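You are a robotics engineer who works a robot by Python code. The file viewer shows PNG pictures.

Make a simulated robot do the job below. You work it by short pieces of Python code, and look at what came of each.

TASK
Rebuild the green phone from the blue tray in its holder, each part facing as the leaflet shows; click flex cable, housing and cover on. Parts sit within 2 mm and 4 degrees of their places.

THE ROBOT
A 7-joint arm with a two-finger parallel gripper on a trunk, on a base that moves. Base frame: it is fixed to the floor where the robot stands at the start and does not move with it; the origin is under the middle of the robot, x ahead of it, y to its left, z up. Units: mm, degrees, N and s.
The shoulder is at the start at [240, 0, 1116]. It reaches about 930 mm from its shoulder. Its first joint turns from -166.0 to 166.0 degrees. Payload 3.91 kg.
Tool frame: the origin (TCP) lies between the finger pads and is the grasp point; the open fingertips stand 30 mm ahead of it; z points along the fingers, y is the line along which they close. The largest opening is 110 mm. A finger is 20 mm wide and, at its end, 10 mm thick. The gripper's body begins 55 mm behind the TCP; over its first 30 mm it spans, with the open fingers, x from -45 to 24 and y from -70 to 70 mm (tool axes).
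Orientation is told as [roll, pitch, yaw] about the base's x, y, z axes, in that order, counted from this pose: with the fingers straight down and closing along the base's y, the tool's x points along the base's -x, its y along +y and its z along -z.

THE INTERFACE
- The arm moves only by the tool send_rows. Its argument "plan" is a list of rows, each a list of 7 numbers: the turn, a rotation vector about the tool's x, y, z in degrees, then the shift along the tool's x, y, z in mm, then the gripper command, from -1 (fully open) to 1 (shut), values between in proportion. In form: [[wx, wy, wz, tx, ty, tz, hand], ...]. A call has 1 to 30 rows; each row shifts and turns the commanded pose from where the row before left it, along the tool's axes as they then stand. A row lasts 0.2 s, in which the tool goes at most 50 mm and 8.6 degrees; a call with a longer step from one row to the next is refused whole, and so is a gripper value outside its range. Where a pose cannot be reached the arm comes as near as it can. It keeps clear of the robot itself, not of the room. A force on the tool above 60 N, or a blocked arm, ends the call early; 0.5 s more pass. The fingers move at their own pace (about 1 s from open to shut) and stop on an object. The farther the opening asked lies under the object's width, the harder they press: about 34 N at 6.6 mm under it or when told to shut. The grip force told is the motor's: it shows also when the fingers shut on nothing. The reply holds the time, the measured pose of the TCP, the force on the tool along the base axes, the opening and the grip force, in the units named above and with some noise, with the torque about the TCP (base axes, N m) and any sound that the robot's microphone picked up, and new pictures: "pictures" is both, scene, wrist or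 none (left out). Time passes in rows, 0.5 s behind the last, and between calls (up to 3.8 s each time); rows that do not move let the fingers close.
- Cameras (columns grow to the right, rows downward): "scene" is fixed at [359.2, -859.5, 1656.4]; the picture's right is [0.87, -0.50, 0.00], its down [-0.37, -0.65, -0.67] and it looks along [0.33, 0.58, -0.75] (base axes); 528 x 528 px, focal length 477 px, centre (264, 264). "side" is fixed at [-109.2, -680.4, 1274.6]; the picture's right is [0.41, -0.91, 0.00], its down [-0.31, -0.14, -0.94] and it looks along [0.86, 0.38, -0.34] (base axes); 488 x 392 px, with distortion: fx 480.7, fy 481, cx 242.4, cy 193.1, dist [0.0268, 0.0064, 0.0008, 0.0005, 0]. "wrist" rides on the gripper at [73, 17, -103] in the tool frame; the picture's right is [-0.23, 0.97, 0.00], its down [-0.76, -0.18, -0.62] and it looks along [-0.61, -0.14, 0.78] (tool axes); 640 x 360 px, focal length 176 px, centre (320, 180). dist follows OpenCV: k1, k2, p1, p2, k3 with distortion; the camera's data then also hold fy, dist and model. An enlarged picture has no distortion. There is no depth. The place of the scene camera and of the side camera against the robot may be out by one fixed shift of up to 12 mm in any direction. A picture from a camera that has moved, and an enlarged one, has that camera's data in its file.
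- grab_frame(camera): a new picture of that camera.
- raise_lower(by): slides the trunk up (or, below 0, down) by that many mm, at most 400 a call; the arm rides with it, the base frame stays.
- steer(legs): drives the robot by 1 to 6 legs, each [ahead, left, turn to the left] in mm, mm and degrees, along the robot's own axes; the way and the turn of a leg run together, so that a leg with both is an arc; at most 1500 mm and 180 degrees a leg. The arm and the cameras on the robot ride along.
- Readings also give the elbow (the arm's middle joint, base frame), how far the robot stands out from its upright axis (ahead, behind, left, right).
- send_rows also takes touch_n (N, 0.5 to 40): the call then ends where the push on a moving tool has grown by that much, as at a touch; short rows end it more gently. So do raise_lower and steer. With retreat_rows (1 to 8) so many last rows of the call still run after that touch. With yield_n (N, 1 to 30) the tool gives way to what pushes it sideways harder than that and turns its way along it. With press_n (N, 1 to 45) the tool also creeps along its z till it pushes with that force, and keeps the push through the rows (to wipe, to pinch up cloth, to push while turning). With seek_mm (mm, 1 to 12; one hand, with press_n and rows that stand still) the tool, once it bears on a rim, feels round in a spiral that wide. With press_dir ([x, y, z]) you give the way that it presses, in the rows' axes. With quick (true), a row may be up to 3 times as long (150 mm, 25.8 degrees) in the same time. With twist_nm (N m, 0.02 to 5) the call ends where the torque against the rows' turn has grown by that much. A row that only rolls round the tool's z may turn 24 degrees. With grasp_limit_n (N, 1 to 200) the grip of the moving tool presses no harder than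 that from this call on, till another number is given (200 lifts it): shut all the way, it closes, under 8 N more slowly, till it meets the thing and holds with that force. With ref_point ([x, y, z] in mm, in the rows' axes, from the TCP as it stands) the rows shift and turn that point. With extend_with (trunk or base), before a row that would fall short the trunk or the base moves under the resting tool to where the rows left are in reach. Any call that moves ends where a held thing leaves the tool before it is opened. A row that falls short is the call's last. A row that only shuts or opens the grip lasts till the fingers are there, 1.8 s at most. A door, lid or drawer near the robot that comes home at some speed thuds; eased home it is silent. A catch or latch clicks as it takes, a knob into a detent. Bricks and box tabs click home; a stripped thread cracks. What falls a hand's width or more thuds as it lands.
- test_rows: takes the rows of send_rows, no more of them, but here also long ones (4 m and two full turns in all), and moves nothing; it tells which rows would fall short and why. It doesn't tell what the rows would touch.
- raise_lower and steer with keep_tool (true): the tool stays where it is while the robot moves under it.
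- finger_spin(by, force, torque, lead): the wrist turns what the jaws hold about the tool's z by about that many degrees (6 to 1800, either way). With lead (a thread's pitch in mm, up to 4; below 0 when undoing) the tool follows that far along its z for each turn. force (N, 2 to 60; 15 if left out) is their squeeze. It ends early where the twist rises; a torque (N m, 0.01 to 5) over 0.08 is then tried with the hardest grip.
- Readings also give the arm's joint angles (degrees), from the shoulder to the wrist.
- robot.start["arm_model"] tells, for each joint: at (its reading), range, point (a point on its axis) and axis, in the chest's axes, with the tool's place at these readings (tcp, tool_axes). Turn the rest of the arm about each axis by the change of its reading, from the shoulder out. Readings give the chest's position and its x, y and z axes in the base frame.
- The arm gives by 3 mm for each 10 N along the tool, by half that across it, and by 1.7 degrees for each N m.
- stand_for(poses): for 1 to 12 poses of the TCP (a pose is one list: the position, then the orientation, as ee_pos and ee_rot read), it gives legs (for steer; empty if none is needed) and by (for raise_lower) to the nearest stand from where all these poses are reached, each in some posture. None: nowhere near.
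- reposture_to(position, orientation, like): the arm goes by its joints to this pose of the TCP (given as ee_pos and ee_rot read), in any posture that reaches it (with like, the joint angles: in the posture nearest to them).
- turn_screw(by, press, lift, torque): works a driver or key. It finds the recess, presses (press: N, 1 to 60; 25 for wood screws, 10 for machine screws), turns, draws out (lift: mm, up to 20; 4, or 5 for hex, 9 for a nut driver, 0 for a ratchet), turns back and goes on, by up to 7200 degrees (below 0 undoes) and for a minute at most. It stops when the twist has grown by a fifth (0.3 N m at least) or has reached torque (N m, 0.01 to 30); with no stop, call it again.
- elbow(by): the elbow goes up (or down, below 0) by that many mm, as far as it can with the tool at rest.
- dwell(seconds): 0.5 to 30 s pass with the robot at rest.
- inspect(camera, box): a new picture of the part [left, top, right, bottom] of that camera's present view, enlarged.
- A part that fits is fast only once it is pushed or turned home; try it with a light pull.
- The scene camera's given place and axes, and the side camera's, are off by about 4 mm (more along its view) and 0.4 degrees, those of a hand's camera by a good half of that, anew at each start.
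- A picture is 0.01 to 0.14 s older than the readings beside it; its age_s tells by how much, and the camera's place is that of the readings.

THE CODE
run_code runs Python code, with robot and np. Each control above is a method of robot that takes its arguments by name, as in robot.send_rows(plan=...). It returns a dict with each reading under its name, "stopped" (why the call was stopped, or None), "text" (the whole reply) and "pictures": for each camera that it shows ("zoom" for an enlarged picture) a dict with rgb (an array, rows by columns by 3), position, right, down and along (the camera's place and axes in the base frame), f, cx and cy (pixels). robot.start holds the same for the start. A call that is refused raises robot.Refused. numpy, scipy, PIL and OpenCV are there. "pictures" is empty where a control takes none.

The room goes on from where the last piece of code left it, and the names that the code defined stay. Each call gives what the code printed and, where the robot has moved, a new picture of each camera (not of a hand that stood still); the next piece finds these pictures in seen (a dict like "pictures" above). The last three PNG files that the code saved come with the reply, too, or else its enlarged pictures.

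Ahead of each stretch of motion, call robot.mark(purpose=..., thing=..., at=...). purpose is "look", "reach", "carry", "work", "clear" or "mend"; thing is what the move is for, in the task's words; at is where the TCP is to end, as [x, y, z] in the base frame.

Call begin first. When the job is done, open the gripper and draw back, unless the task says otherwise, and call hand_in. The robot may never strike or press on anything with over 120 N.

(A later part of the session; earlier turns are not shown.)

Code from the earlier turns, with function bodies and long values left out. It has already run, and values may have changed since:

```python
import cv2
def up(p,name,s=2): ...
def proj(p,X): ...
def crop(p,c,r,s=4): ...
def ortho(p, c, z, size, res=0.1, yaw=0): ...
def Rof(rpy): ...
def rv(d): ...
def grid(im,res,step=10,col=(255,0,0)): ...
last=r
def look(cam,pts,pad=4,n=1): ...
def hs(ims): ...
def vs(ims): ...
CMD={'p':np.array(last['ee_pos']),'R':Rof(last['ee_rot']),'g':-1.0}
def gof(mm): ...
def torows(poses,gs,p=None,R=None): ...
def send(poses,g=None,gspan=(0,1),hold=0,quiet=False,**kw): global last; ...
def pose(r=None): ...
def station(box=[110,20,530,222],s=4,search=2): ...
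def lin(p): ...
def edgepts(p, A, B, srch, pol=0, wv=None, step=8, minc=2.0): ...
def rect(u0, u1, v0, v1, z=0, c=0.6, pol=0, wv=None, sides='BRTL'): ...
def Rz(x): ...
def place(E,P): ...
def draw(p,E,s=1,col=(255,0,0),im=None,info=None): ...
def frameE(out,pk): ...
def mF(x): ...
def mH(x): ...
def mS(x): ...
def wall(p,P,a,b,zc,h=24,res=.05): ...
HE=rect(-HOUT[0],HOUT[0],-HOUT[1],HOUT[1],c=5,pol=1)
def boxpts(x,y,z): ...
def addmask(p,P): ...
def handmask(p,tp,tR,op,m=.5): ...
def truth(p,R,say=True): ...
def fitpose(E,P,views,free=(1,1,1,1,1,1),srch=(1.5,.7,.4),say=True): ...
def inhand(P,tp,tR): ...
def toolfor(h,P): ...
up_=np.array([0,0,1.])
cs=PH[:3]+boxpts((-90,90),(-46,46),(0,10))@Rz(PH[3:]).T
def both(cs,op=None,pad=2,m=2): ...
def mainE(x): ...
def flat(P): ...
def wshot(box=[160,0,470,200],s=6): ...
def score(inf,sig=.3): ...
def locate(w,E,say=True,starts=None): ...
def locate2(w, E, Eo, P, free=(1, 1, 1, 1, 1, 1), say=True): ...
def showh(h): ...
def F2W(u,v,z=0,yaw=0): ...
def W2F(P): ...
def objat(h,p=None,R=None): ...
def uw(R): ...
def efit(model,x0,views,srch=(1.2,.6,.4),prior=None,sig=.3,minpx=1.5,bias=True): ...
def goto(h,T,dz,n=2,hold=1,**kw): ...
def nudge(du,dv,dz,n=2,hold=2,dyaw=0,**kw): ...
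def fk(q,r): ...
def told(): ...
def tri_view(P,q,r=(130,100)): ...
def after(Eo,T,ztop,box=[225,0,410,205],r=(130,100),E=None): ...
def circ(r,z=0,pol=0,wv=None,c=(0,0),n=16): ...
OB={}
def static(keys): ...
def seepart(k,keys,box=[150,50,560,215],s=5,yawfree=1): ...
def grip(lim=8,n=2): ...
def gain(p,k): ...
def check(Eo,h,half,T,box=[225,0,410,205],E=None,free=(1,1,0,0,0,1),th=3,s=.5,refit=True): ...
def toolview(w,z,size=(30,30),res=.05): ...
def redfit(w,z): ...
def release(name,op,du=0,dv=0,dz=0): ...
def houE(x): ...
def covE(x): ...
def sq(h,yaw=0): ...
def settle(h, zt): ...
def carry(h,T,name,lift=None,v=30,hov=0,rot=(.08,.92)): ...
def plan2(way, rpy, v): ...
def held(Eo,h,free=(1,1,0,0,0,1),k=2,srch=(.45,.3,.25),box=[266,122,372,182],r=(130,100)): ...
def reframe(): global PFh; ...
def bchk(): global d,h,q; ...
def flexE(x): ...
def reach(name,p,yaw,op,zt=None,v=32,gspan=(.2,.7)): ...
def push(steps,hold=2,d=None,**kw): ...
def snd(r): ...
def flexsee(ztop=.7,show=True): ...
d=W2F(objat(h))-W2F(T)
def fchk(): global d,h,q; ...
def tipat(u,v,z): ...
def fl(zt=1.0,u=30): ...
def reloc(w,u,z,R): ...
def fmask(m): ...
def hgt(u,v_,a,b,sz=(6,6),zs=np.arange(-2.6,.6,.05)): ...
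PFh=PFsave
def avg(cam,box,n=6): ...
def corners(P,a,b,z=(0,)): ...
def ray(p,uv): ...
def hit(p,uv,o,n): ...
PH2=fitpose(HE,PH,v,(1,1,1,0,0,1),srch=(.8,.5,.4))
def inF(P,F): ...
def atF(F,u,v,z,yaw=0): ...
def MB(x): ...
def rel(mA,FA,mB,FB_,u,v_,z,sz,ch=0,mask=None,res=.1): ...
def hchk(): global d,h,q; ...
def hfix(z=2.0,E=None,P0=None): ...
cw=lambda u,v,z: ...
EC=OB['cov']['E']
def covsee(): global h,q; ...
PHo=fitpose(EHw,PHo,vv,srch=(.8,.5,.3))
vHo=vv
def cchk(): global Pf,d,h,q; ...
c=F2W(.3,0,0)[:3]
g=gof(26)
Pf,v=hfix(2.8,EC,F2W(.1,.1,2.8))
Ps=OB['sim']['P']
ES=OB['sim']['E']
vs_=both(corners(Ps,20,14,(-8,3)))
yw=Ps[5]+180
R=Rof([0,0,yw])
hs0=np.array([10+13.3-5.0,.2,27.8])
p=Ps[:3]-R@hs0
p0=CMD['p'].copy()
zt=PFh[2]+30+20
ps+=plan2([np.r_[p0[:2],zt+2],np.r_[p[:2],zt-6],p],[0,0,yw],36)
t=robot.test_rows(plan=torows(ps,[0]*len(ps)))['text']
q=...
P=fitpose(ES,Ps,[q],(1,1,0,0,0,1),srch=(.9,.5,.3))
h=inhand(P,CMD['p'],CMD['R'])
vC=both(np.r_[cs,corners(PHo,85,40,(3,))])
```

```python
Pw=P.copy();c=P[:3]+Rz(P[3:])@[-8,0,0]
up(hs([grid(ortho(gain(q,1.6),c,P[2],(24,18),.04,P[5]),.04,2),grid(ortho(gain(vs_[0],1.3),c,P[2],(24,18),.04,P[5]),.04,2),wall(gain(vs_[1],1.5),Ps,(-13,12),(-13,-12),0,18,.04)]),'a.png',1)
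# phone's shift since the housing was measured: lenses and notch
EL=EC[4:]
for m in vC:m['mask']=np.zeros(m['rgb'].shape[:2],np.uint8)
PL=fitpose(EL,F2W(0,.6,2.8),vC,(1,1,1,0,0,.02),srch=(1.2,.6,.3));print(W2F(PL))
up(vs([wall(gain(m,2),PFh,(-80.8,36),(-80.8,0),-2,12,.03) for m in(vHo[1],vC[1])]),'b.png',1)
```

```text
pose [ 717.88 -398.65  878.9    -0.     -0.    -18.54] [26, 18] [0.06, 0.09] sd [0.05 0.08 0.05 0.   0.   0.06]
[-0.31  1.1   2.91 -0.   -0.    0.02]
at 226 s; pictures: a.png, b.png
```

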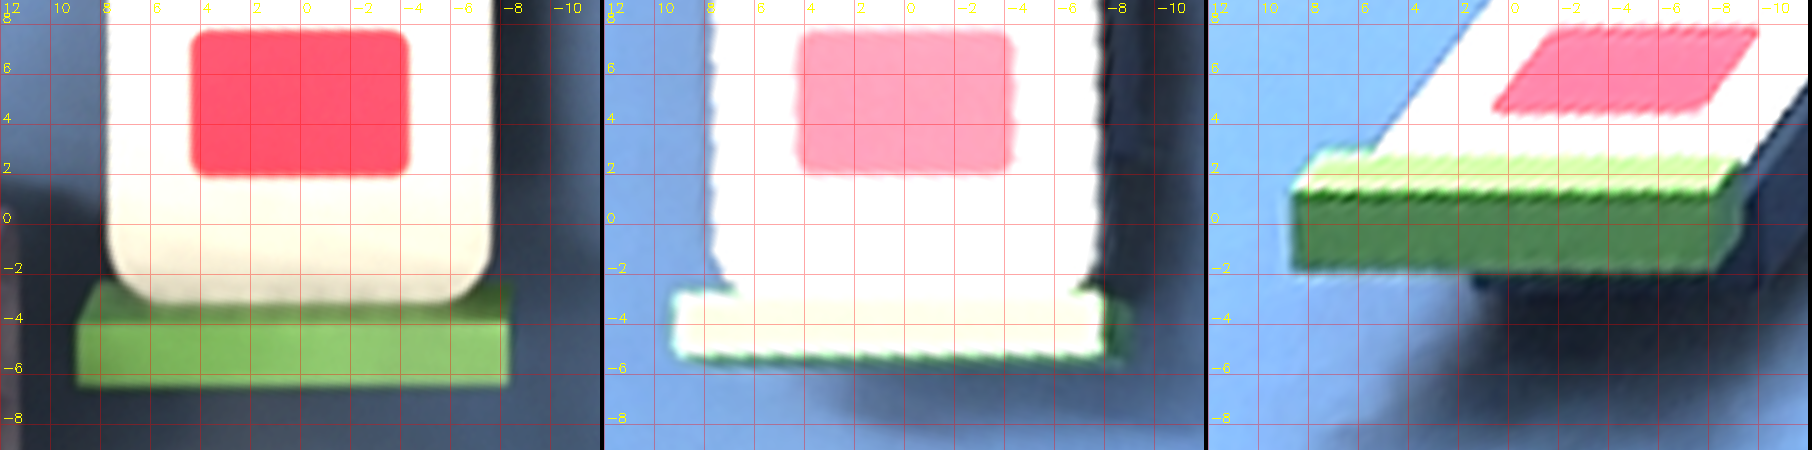

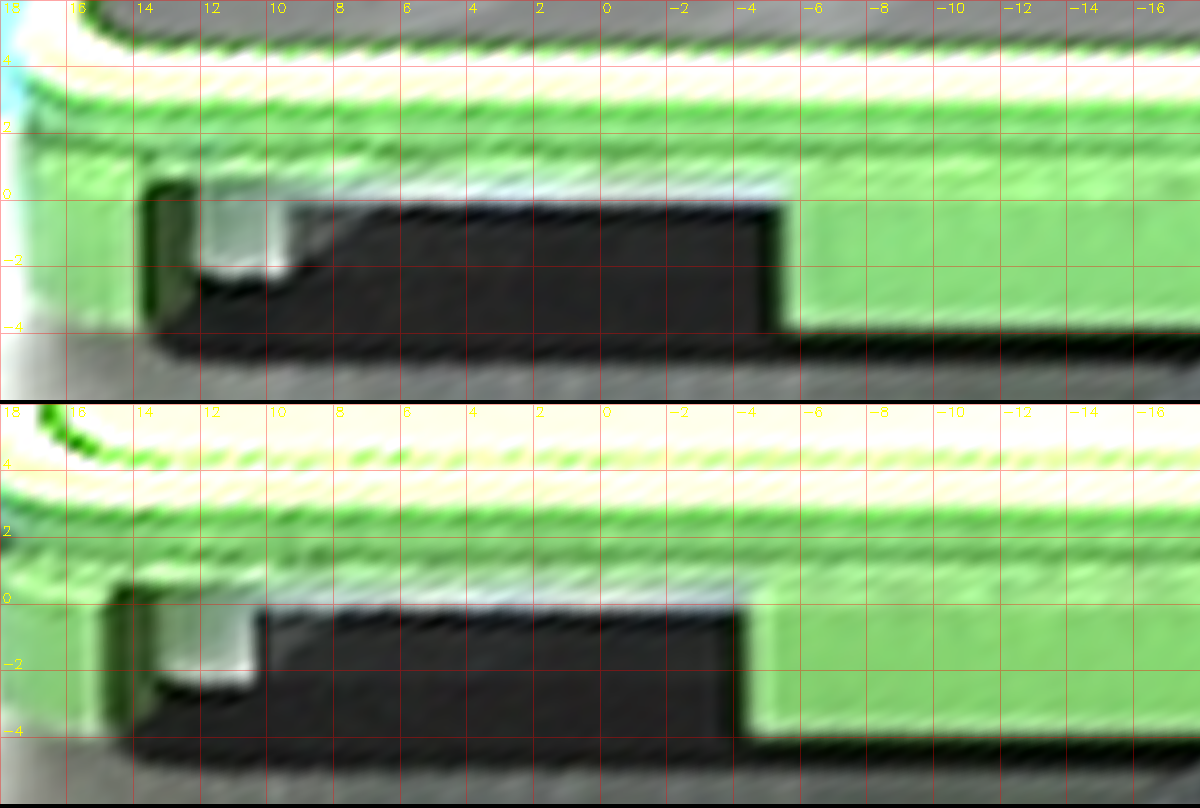

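```python
PFold=PFh.copy();PFh=F2W(-.15,1.02,0,0)
R=Rof([0,0,Pw[5]+180]);p=Pw[:3]-R@[18.9,.15,27.8];p0=CMD['p'].copy()
r=send([((p0+p)/2,R),(p,R)],hold=1)
def simsee():
    global q,h,P
    q=locate(wshot([20,0,420,215],5),place(HE,PH2)+place(ES,Pw));truth(q['tp'],q['tR'])
    P=fitpose(ES,Pw,[q],(1,1,0,0,0,1),srch=(.9,.5,.3));h=inhand(P,CMD['p'],CMD['R']);showh(h)
simsee()
ES2=ES+rect(-13.55,-11.1,-8.5,8.5,1.4,c=.4,pol=1,wv=(0,.7,-.7),sides='BRL')
def simheld(free=(1,1,.3,.3,.5,1)):
    global h
    w=wshot([266,105,372,165]);w.pop('mask');m=look('side',[objat(h)[:3]]);handmask(m,CMD['p'],CMD['R'],last['opening'],.3)
    P=fitpose(ES2,objat(h),[w],free,srch=(1.2,.6,.3));h=inhand(P,w['tp'],w['tR']);showh(h)
    return hs([draw(crop(w,proj(w,P[:3]),(150,150),1.6),place(ES2,P)),draw(crop(m,proj(m,P[:3]),(80,60),4),place(ES2,P))])
if abs(h[0][1]-.2)<1.3 and 26.3<h[0][2]<29.2 and h[0][0]<20.6:
    r=grip(8)
up(simheld(),'a.png',1)
```

```text
t 226.6 pos [587.5, -582.6, 889.7] rot [-0.2, 0.0, 160.9] err [ 0.11 -1.49 -1.34] F [-0.1, 0.0, -1.2] T [-0.01, -0.03, 0.01] open 25.2 gf 0.1 stop None {"joints allow a turn about the tool's z of": [250.0, -90.0]}
loc [186] 181 [0.02] sd [0.06 0.03 0.14 0.04 0.03 0.02]
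true [ 587.93 -581.08  891.24] [ -0.16   0.03 160.95] vs cmd [0.54 0.02 0.2 ] [-0.16  0.03 -0.38] vs ee [0.43 1.52 1.54] [0.04 0.03 0.05]
pose [ 605.25 -587.29  863.24   -0.      0.    -18.67] [50] [0.03] sd [0.01 0.01 0.   0.   0.   0.09]
in hand [18.39  0.3  28.01] [  -0.16    0.03 -179.62]
t 228.0 pos [587.5, -582.4, 889.9] rot [0.1, -0.1, 160.9] err [-0.43 -1.32 -1.34] F [-0.6, 0.1, 2.7] T [-0.02, -0.01, 0.01] open 16.2 gf 8.9 stop None {'mean force': [0.05, -0.02, 0.59], "joints allow a turn about the tool's z of": [250.0, -90.0]}
pose [ 605.36 -587.18  863.04   -0.02   -0.18  -18.95] [77] [0.05] sd [0.06 0.05 0.16 0.27 0.2  0.07]
in hand [18.45  0.16 28.21] [  -0.18   -0.15 -179.91]
at 228 s; pictures: scene, wrist, side, a.png
```

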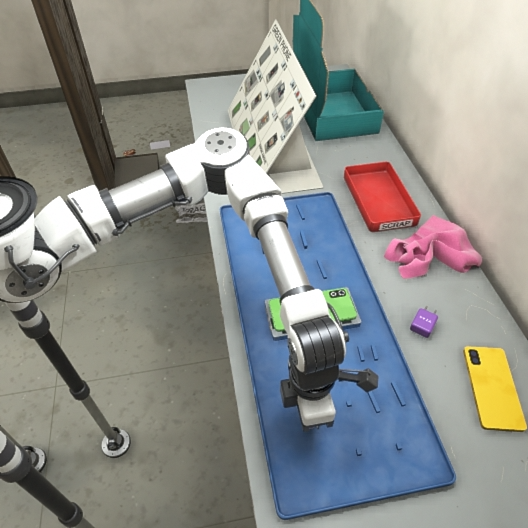

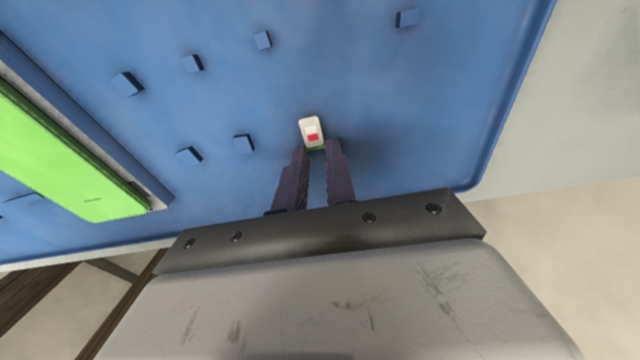

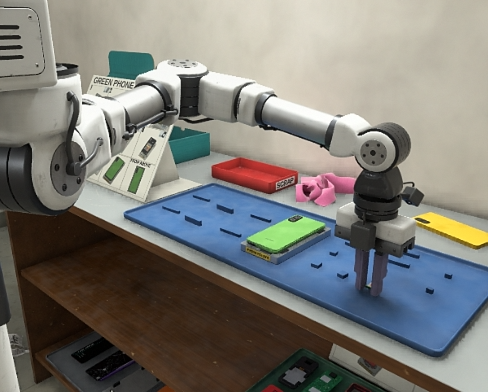

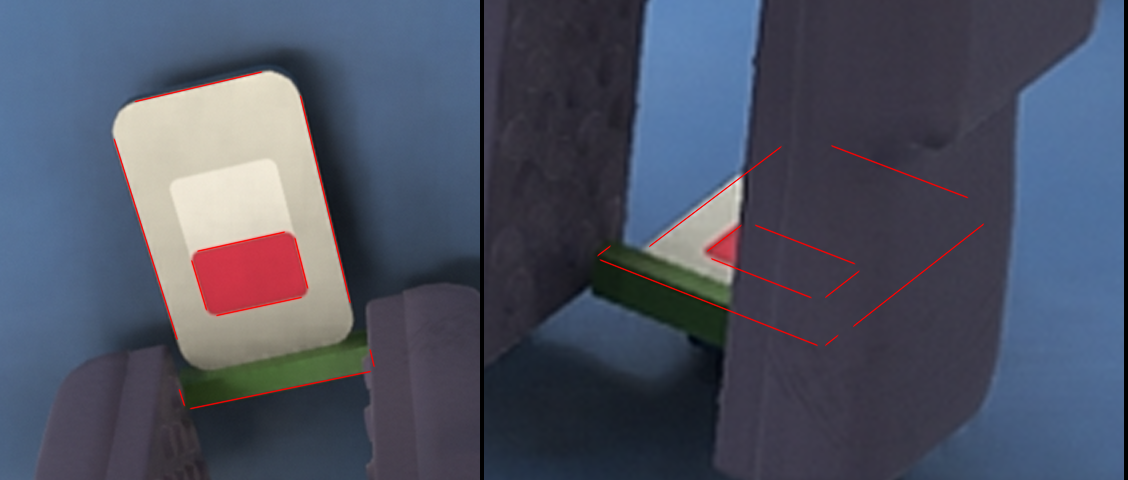

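```python
href=h
T=F2W(-88-13.1,19.6,-2.35,0)
r=carry(h,T,'SIM tray',hov=.5,v=32)
EO=rect(-82.9,82.9,-38.2,38.2,2.8,c=10,pol=1,wv=(0,.7,-.7))
def schk(refit=True):
    global q,d,P,v
    im=simheld((1,1,.1,.3,1,1)) if refit else None
    w=wshot([200,0,460,215]);P=objat(h);addmask(w,P[:3]+boxpts((-14,13.4),(-8.8,8.8),(-1.7,1.5))@Rz(P[3:]).T)
    addmask(w,PFh[:3]+boxpts((-82,83),(-38,38),(-4,2.8))@Rz(PFh[3:]).T)
    e0=np.array(last['ee_pos'])+[.4,.9,1]-w['tp'];E=place(HE,PH2)
    q=locate(w,E,starts=[(e0,(2,1,.6,.4,.3)),((0,0,0),(2.5,1.5,.8,.4,.3))]);truth(q['tp'],q['tR'])
    P=objat(h);d=W2F(P);print('sim',d,'nose',W2F(np.r_[P[:3]+Rz(P[3:])@[13.1,0,0],0,0,0])[:3])
    v=both(np.r_[corners(P,22,16,(-6,6)),[F2W(-70,40)[:3],F2W(-90,-40,-8)[:3]]],m=.5)
    ES_=[(F2W(-80.8,a,z0)[:3],F2W(-80.8,b,z1)[:3]) for a,z0,b,z1 in((11.8,-2,27.4,-2),(11.8,-4.3,27.4,-4.3),(11.8,-2,11.8,-4.3),(27.4,-2,27.4,-4.3))]
    up(hs([cv2.resize(draw(q,E+place(EO,PFh)+place(ES2,P)),None,fx=.55,fy=.55,interpolation=cv2.INTER_AREA),vs([draw(crop(m,proj(m,F2W(-92,19.6,-3)[:3]),(90,55),3.5),place(ES2,P)+ES_) for m in v])]),'a.png',1)
    if refit:up(im,'b.png',1)
schk()
```

```text
12 every row is in reach
t 230.8 pos [611.7, -342.6, 899.7] rot [0.0, 0.1, 161.4] err [ 0.69 -0.53 -2.7 ] F [-0.2, -0.3, 0.1] T [0.01, -0.03, 0.0] open 16.2 gf 8.5 stop None {"joints allow a turn about the tool's z of": [230.0, -110.0]}
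pose [ 628.33 -347.94  873.92    0.15    0.05  -18.55] [78] [0.06] sd [0.05 0.04 0.15 0.27 0.19 0.07]
in hand [18.36  0.11 28.43] [  -0.03   -0.11 -179.9 ]
loc [158] 158 [0.02] sd [0.19 0.39 0.91 0.07 0.13 0.04]
true [ 610.9  -342.15  900.74] [  0.12   0.15 161.38] vs cmd [-0.11 -0.08 -1.66] [0.3  0.3  0.03] vs ee [-0.8   0.45  1.04] [ 0.12  0.05 -0.02]
sim [-101.11   19.39   -3.63   -0.14   -0.26    0.04] nose [-88.01  19.4   -3.57]
at 231 s; pictures: scene, wrist, side, a.png, b.png
```

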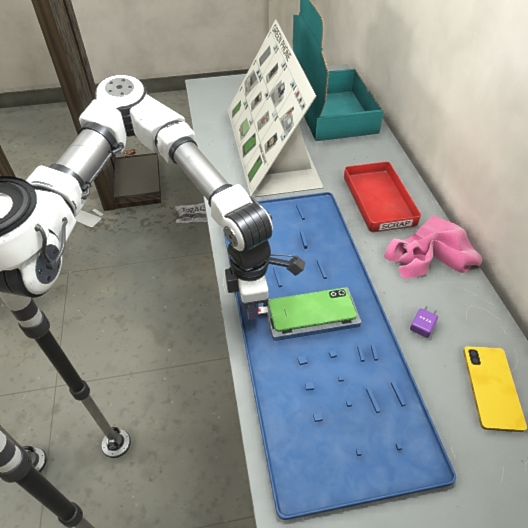

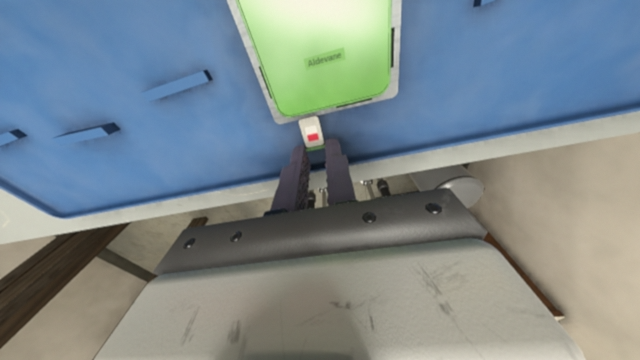

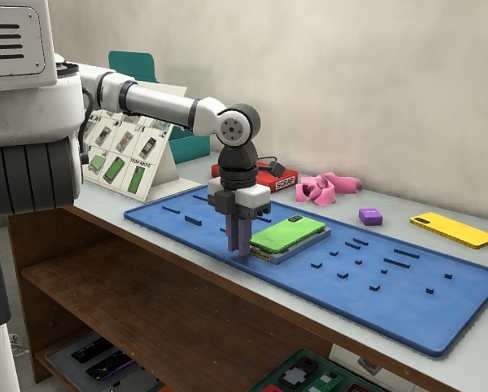

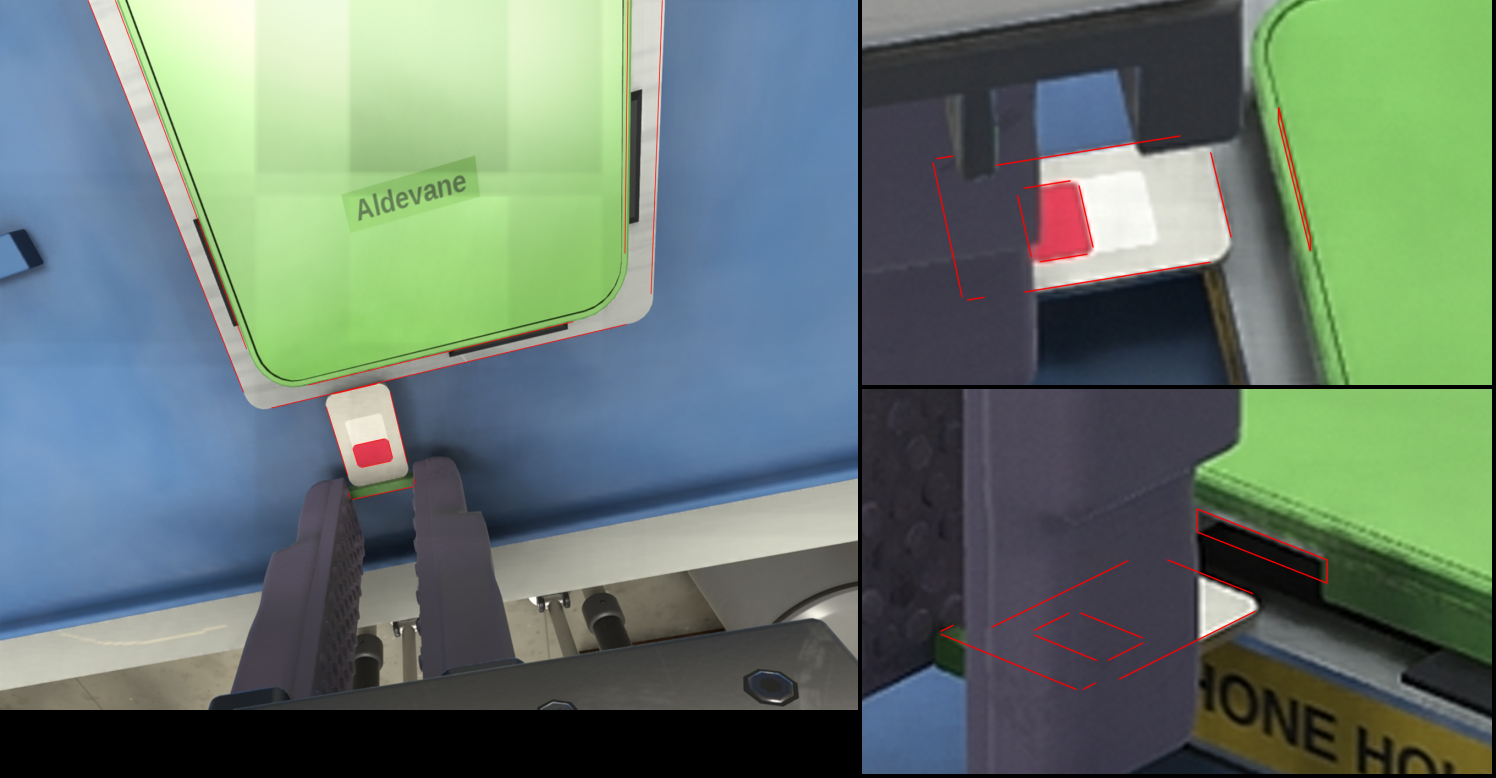

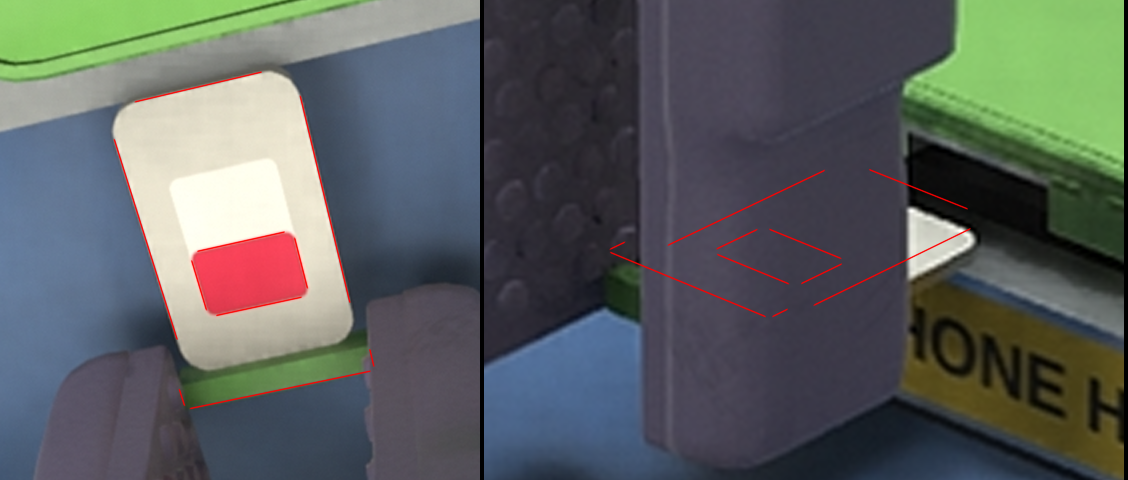

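```python
def joint(nose=True):
    global q,h,v,P
    w=wshot([200,0,460,215]);tp,tR=w['tp'],w['tR'];P0=objat(h)
    wS=dict(w);wS['mask']=w['mask'].copy()
    ph=PFh[:3]+boxpts((-83.2,83),(-38.4,38.4),(-1,2.8))@Rz(PFh[3:]).T
    addmask(wS,ph);addmask(w,P0[:3]+boxpts((-14,13.6),(-9,9),(-1.7,1.5))@Rz(P0[3:]).T)
    v=both(np.r_[corners(P0,22,16,(-6,6)),[F2W(-70,40)[:3],F2W(-90,-40,-8)[:3]]])
    for m in v:handmask(m,tp,tR,last['opening'],.5);addmask(m,ph)
    def m_(x):
        Q=rv(x[3:6]).T;tr=lambda E:[(Q@(e[0]-tp-x[:3])+tp,Q@(e[1]-tp-x[:3])+tp,*e[2:]) for e in E]
        S_=place(ES2,objat((h[0]+x[6:9],rv(x[9:12])@h[1]),tp+x[:3],Q.T@tR))
        return [tr(place(HE,PH2)+place(rect(-82.9,82.9,-38.2-x[15],38.2+x[15],2.8,c=10,pol=1,wv=(0,.7,-.7)),F2W(x[12],x[13],0,x[14]))),tr(S_),S_,S_]
    x,inf=efit(m_,np.zeros(16),[w,wS]+v,srch=(.8,.5,.3),prior=[1,1,1,.15,.15,.15,.2,.2,.3,.3,.5,.5,1,1,1,.3])
    print(x,inf['n'],inf['med']);print('sd',inf['sd'])
    truth(tp+x[:3],rv(x[3:6])@tR);h=(h[0]+x[6:9],rv(x[9:12])@h[1]);showh(h);P=objat(h)
    n_=W2F(np.r_[P[:3]+Rz(P[3:])@[13.1,0,0],0,0,0])[:3];print('sim',W2F(P),'nose',n_,'phone',x[12:])
    ES_=[(F2W(-80.8,a,z0)[:3],F2W(-80.8,b,z1)[:3]) for a,z0,b,z1 in((11.8,-2,27.4,-2),(11.8,-4.3,27.4,-4.3))]
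    up(hs([draw(crop(gain(m,1.3),proj(m,F2W(-88,19.6,-3)[:3]),(60,50),6),place(ES2,P)+ES_) for m in v]),'a.png',1)
    return n_,x
n_,x=joint()
```

```text
[-0.04  0.08 -0.2  -0.   -0.02 -0.   -0.    0.    0.01  0.05 -0.04 -0.03  0.02 -0.26 -0.1  -0.02] [304, 71, 5, 0] [0.04, 0.06, 0.03, None]
sd [0.08 0.12 0.24 0.07 0.13 0.03 0.06 0.02 0.13 0.22 0.17 0.07 0.03 0.29 0.02 0.29]
true [ 610.86 -342.08  900.55] [  0.12   0.17 161.38] vs cmd [-0.04  0.08 -0.2 ] [-0.    0.02 -0.  ] vs ee [-0.84  0.52  0.85] [ 0.12  0.07 -0.02]
in hand [18.36  0.11 28.43] [   0.02   -0.07 -179.87]
sim [-101.17   19.45   -3.82   -0.09   -0.24    0.06] nose [-88.07  19.47  -3.77] phone [ 0.02 -0.26 -0.1  -0.02]
at 231 s; pictures: a.png
```

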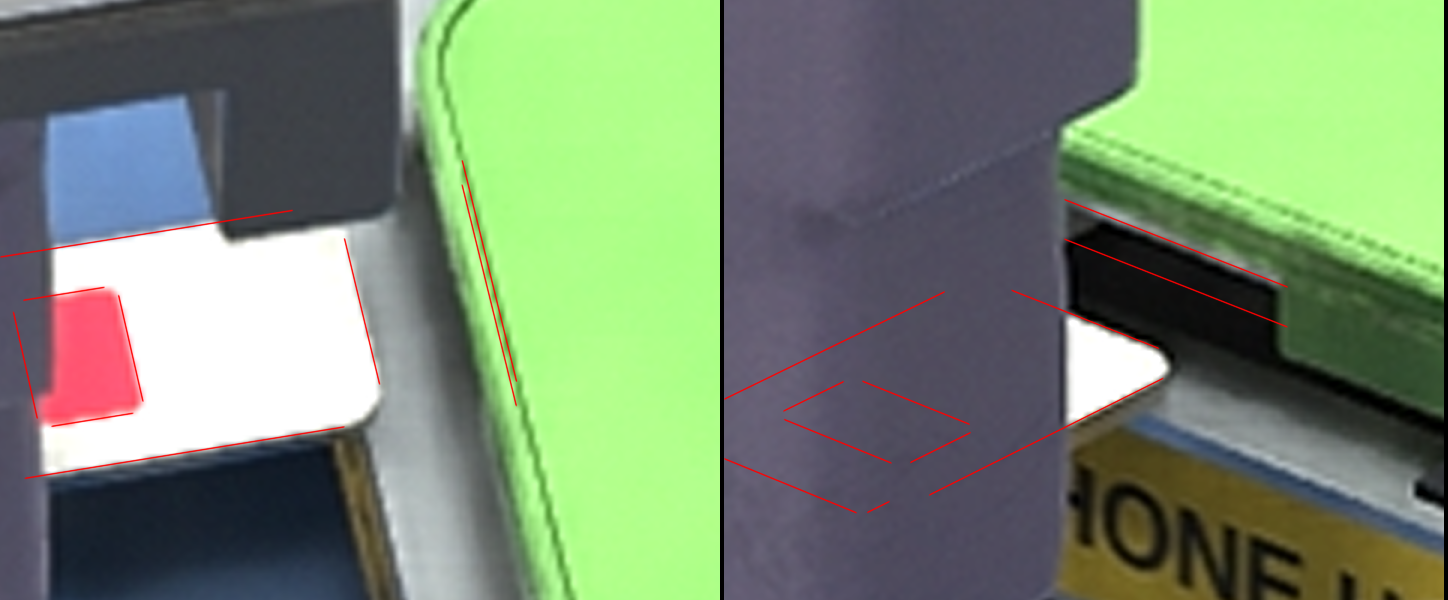

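```python
Rf=Rz(PFh[3:]);p0=CMD['p'].copy();R=CMD['R'].copy()
r=send([(p0+Rf@x_,R) for x_ in([1.6,0,.7],[3.4,0,1.2],[5,0,1.2])],hold=1)
n_,x=joint()
```

```text
t 231.7 pos [615.8, -343.9, 900.7] rot [0.1, 0.1, 161.3] err [ 0.2  -0.23 -1.05] F [0.0, 0.2, 0.2] T [-0.02, 0.0, -0.02] open 16.2 gf 8.5 stop None {"joints allow a turn about the tool's z of": [230.0, -110.0]}
[ 0.37  0.24  0.7   0.03  0.01 -0.02  0.02  0.   -0.   -0.05 -0.31 -0.05  0.02 -0.25 -0.08 -0.02] [290, 61, 4, 0] [0.05, 0.05, 0.06, None]
sd [0.09 0.16 0.32 0.07 0.13 0.04 0.06 0.02 0.13 0.23 0.24 0.08 0.03 0.29 0.02 0.29]
true [ 615.97 -343.43  902.45] [  0.09   0.15 161.35] vs cmd [0.37 0.24 0.7 ] [-0.03 -0.02 -0.02] vs ee [0.17 0.47 1.75] [-0.01  0.05  0.05]
in hand [18.39  0.11 28.43] [  -0.03    0.24 -179.83]
sim [-95.88  19.8   -1.92  -0.12   0.1    0.09] nose [-82.78  19.82  -1.95] phone [ 0.02 -0.25 -0.08 -0.02]
at 232 s; pictures: scene, wrist, side, a.png
```

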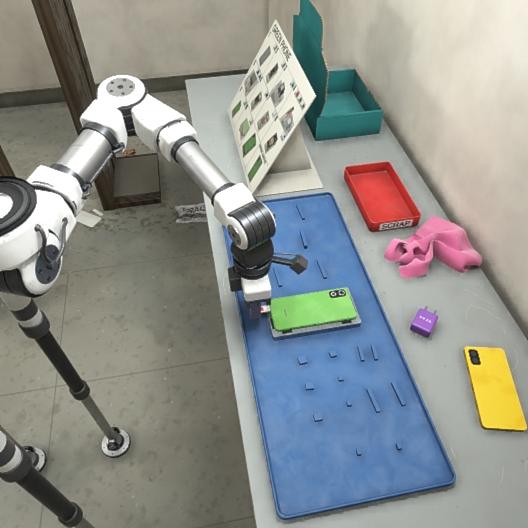

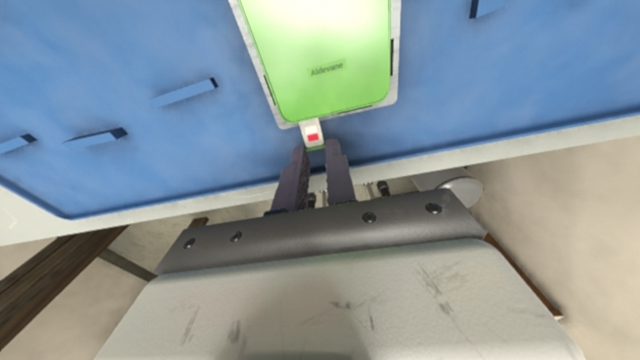

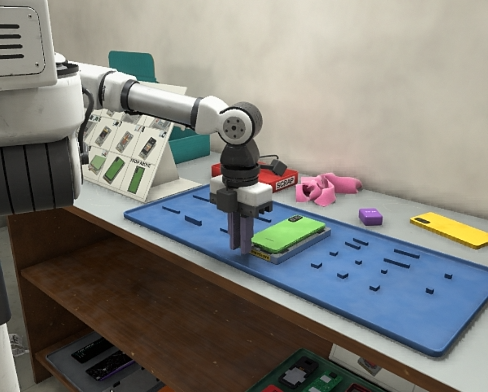

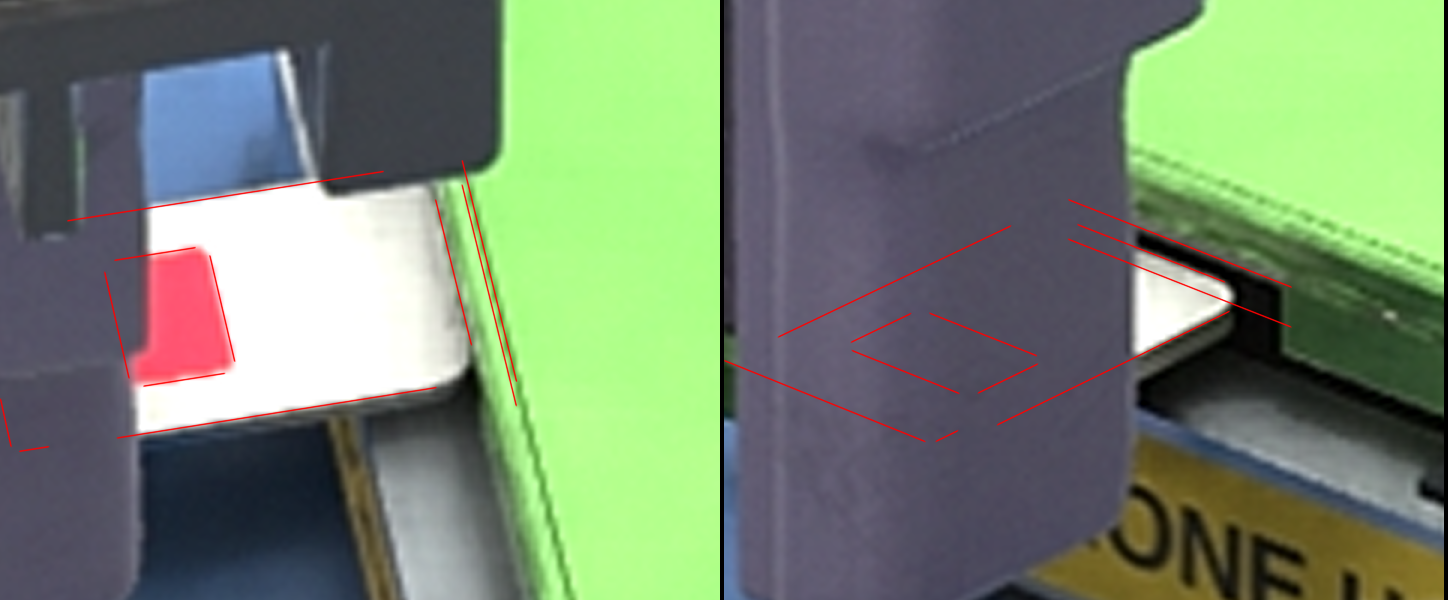

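```python
p0=CMD['p'].copy();R=CMD['R'].copy()
robot.mark(purpose='work',thing='SIM tray',at=(p0+Rf@[19.8,-.3,-.45]).round(1).tolist())
r=send([(p0+Rf@[u,-.3,-.45],R) for u in(.8,1.7,2.6,3.6,5,7,9.5,12.5,15.5,18,19.8)],hold=2,touch_n=4)
schk(False)
```

```text
t 234.5 pos [633.6, -351.1, 900.4] rot [0.0, 0.1, 161.4] err [-1.05 -1.08 -1.6 ] F [-0.4, -0.6, -1.0] T [0.01, -0.01, -0.01] open 16.2 gf 8.9 stop None {'mean force': [-0.41, 0.25, 0.46], "joints allow a turn about the tool's z of": [230.0, -110.0]}
loc [243] 243 [0.03] sd [0.04 0.05 0.07 0.07 0.03 0.01]
true [ 633.46 -349.79  901.28] [  0.08   0.21 161.36] vs cmd [-1.18  0.22 -0.72] [-0.01  0.06  0.01] vs ee [-0.14  1.31  0.88] [ 0.08  0.11 -0.04]
sim [-77.25  19.34  -3.08  -0.11   0.04   0.09] nose [-64.15  19.36  -3.08]
at 235 s; pictures: scene, wrist, side, a.png
```

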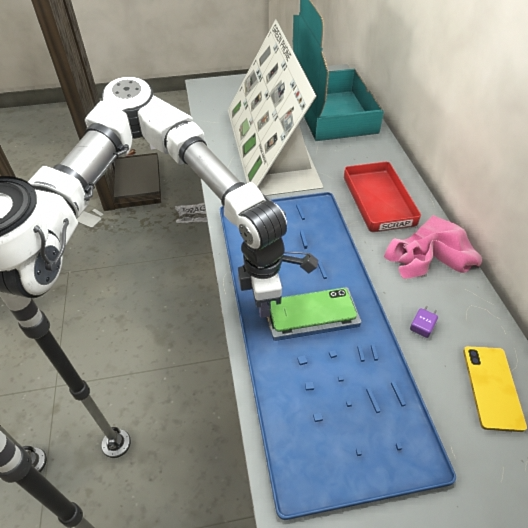

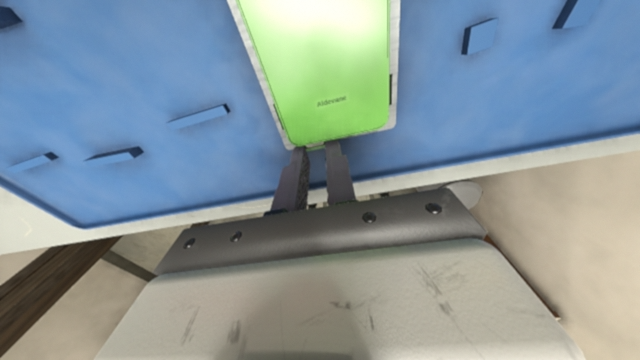

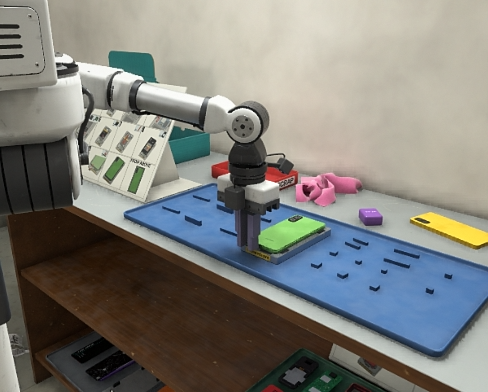

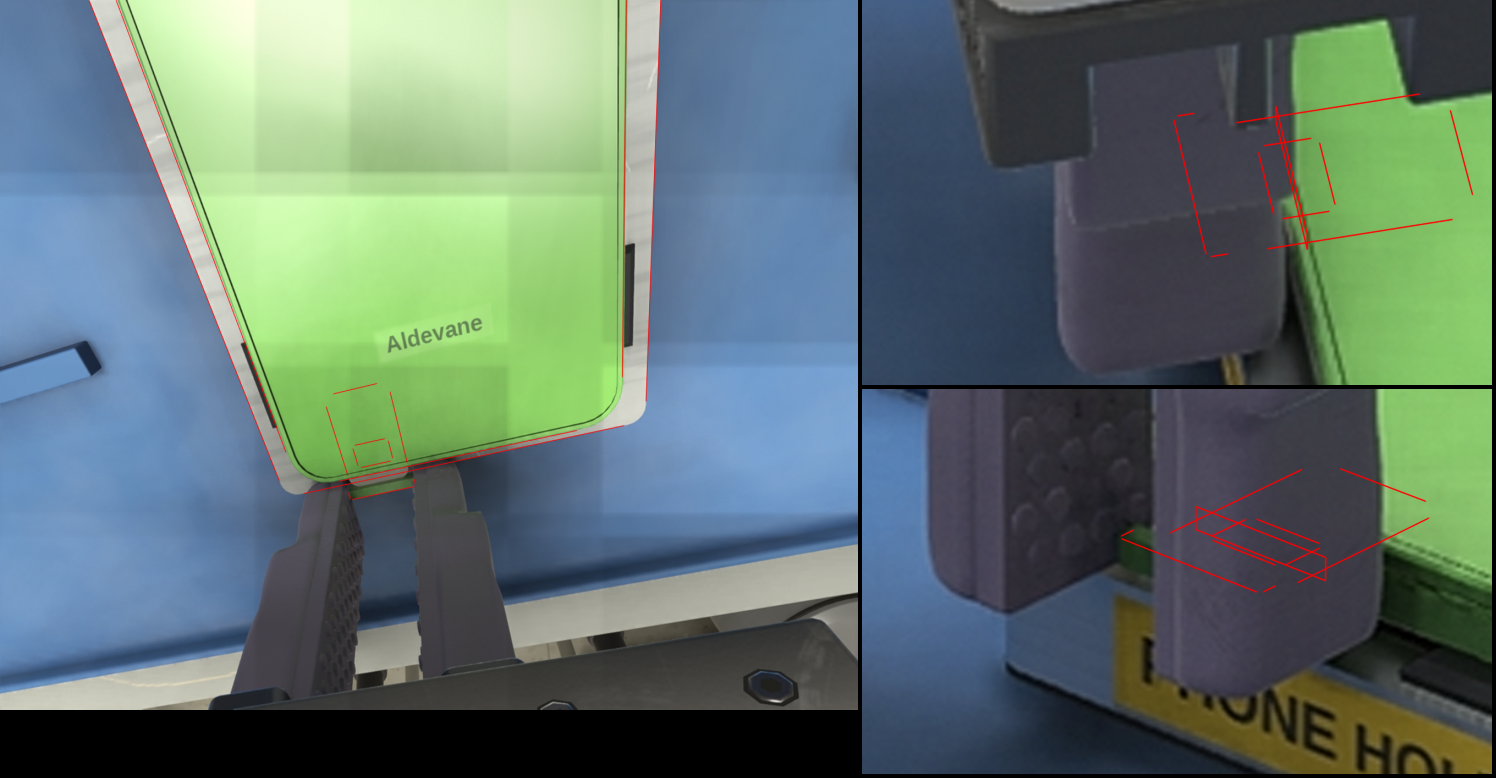

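```python
p0=CMD['p'].copy();R=CMD['R'].copy();g=gof(21)
robot.mark(purpose='clear',thing='SIM tray',at=(p0+Rf@[-8.5,0,.3]).round(1).tolist())
ps=[(p0,R)]*3+[(p0+Rf@[u,0,.3],R) for u in(-3,-6.5,-8.5,-8.5,-8.5,-8.5)]
r=send(ps,[g]*7+[1,1],grasp_limit_n=30)
q=locate(wshot([200,0,460,215]),place(HE,PH2)+place(EO,F2W(0,-.25,0,-.09)));truth(q['tp'],q['tR']);print('finger front, tip',W2F(np.r_[CMD['p']+CMD['R']@[10,.2,30],0,0,0])[:3])
v=both([F2W(-120,40)[:3],F2W(-70,40)[:3],F2W(-110,-10,-8)[:3],F2W(-70,-10,-8)[:3]])
up(hs([crop(gain(q,1.6),proj(q,F2W(-88,19.6,-3)[:3]),(150,120),2)['rgb']]+[crop(gain(m,1.4),proj(m,F2W(-88,19.6,-3)[:3]),(75,60),4)['rgb'] for m in v]),'a.png',1)
```

```text
t 237.6 pos [626.2, -348.3, 900.4] rot [0.0, 0.1, 161.3] err [ 0.79 -1.21 -1.18] F [0.0, -0.5, -0.7] T [-0.05, 0.01, -0.05] open 0.0 gf 16.8 stop None {'mean force': [-0.07, 0.0, -0.08], "joints allow a turn about the tool's z of": [230.0, -110.0]}
loc [493] 407 [0.13] sd [0.02 0.01 0.03 0.02 0.02 0.01]
true [ 626.1  -347.83  901.14] [  0.08   0.32 161.32] vs cmd [ 0.69 -0.75 -0.43] [-0.    0.11 -0.04] vs ee [-0.1   0.47  0.74] [0.08 0.22 0.02]
finger front, tip [-93.18  18.77  -4.79]
at 238 s; pictures: scene, wrist, side, a.png
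```

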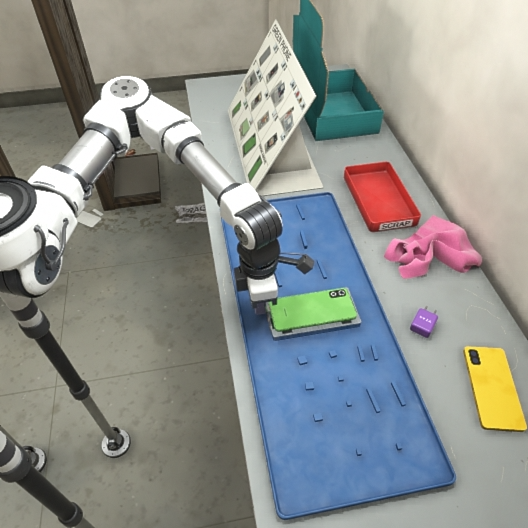

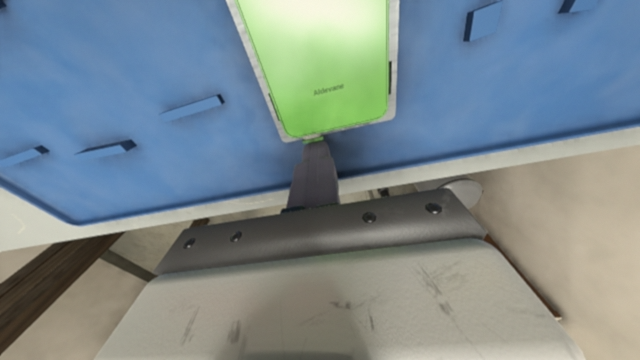

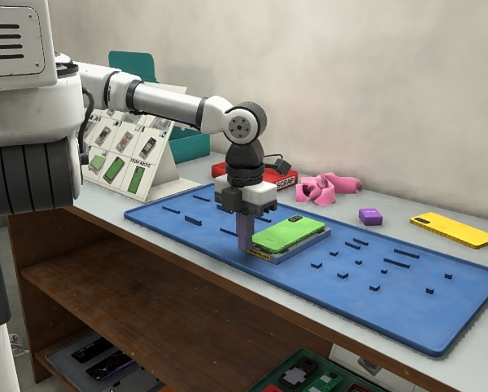

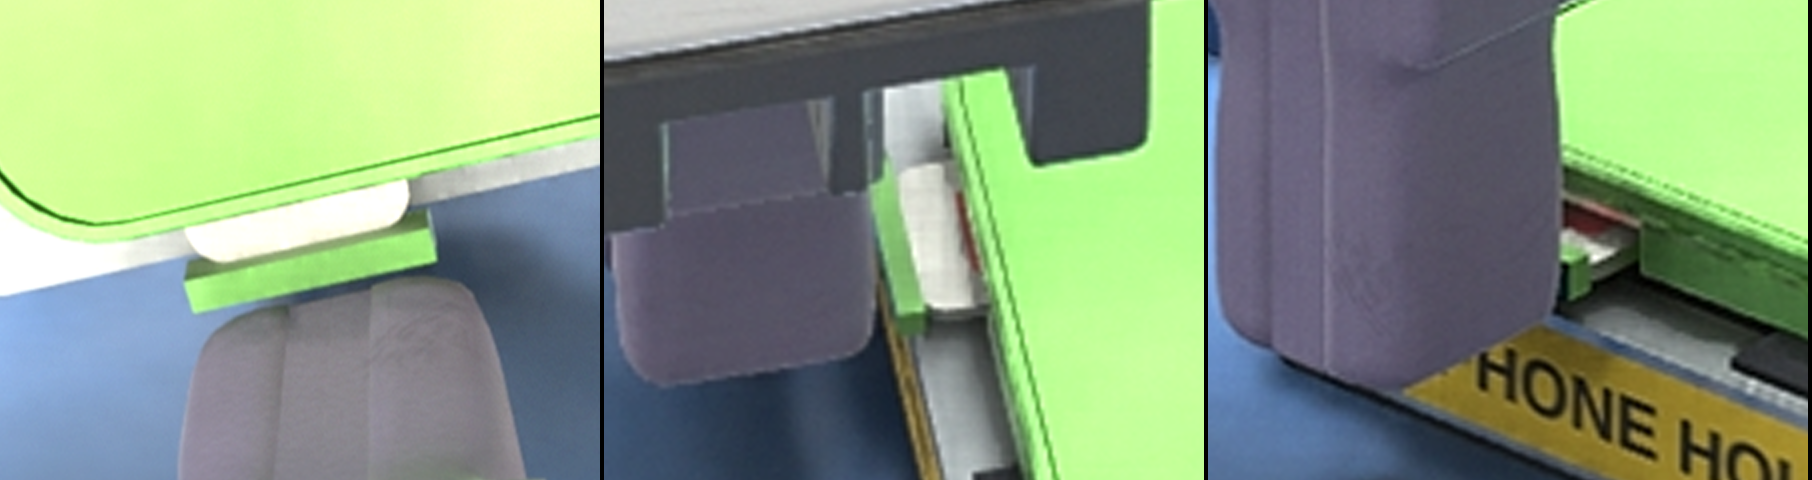

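```python
p0=CMD['p'].copy();R=Rof([0,0,PFh[5]+180-.09])
robot.mark(purpose='work',thing='SIM tray',at=(p0+Rf@[10.2,.7,.2]).round(1).tolist())
r=send([(p0+Rf@[u,.7,.2],R) for u in(1.5,3.5,5.5,7.3,8.6,9.4,10,10.5,10.9)],hold=2,touch_n=4)
def pk():
    global q,v
    w=wshot([200,0,460,215]);w2=dict(w);w2['mask']=w['mask'].copy();addmask(w,PFh[:3]+boxpts((-82,83),(-38,38),(-4,2.8))@Rz(PFh[3:]).T)
    q=locate(w,place(HE,PH2));print('finger front, tip',W2F(np.r_[q['tp']+q['tR']@[10,.2,30],0,0,0])[:3],'cmd',W2F(np.r_[CMD['p']+CMD['R']@[10,.2,30],0,0,0])[:3])
    q['mask']=w2['mask'];print('phone',W2F(fitpose(EO,F2W(0,-.25,0,-.09),[q],(1,1,0,0,0,1),srch=(1,.5,.3))))
    v=both(np.r_[cs,[F2W(-120,40)[:3],F2W(-110,-10,-8)[:3]]]);print('holder',fitpose(HE,PH2,v,(1,1,1,0,0,1),srch=(.8,.5,.4))-PH2,'lenses',W2F(fitpose(EL,PL,v,(1,1,1,0,0,.02),srch=(1.2,.6,.3))),'before',W2F(PL))
    up(hs([crop(gain(q,1.6),proj(q,F2W(-85,19.6,-3)[:3]),(150,120),2)['rgb']]+[crop(gain(m,1.4),proj(m,F2W(-85,19.6,-3)[:3]),(75,60),4)['rgb'] for m in v]),'a.png',1)
pk()
```

```text
t 240.0 pos [636.2, -349.6, 900.9] rot [0.0, -0.4, 161.2] err [-0.46  1.04 -0.44] F [-1.2, 0.6, 0.7] T [0.04, 0.03, -0.04] open 0.0 gf 17.2 stop None {'mean force': [-0.84, 1.05, 0.18], "joints allow a turn about the tool's z of": [230.0, -110.0]}
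loc [258] 258 [0.03] sd [0.03 0.03 0.07 0.04 0.03 0.01]
finger front, tip [-82.95  20.33  -3.82] cmd [-82.44  19.52  -4.65]
pose [ 718.42 -399.19  875.99    0.     -0.    -18.61] [232] [0.27] sd [0.01 0.01 0.   0.   0.   0.01]
phone [ 0.53 -0.27 -0.    0.   -0.   -0.05]
pose [ 718.07 -399.32  868.86   -0.     -0.    -18.58] [147, 64] [0.07, 0.18] sd [0.04 0.04 0.07 0.   0.   0.01]
pose [ 718.24 -398.85  878.86   -0.     -0.    -18.52] [26, 18] [0.07, 0.12] sd [0.05 0.08 0.05 0.   0.   0.06]
holder [ 0.01  0.09  0.03 -0.   -0.   -0.  ] lenses [ 0.25  0.    2.87 -0.   -0.    0.04] before [-0.16  0.08  2.91 -0.   -0.    0.02]
at 240 s; pictures: scene, wrist, side, a.png
```

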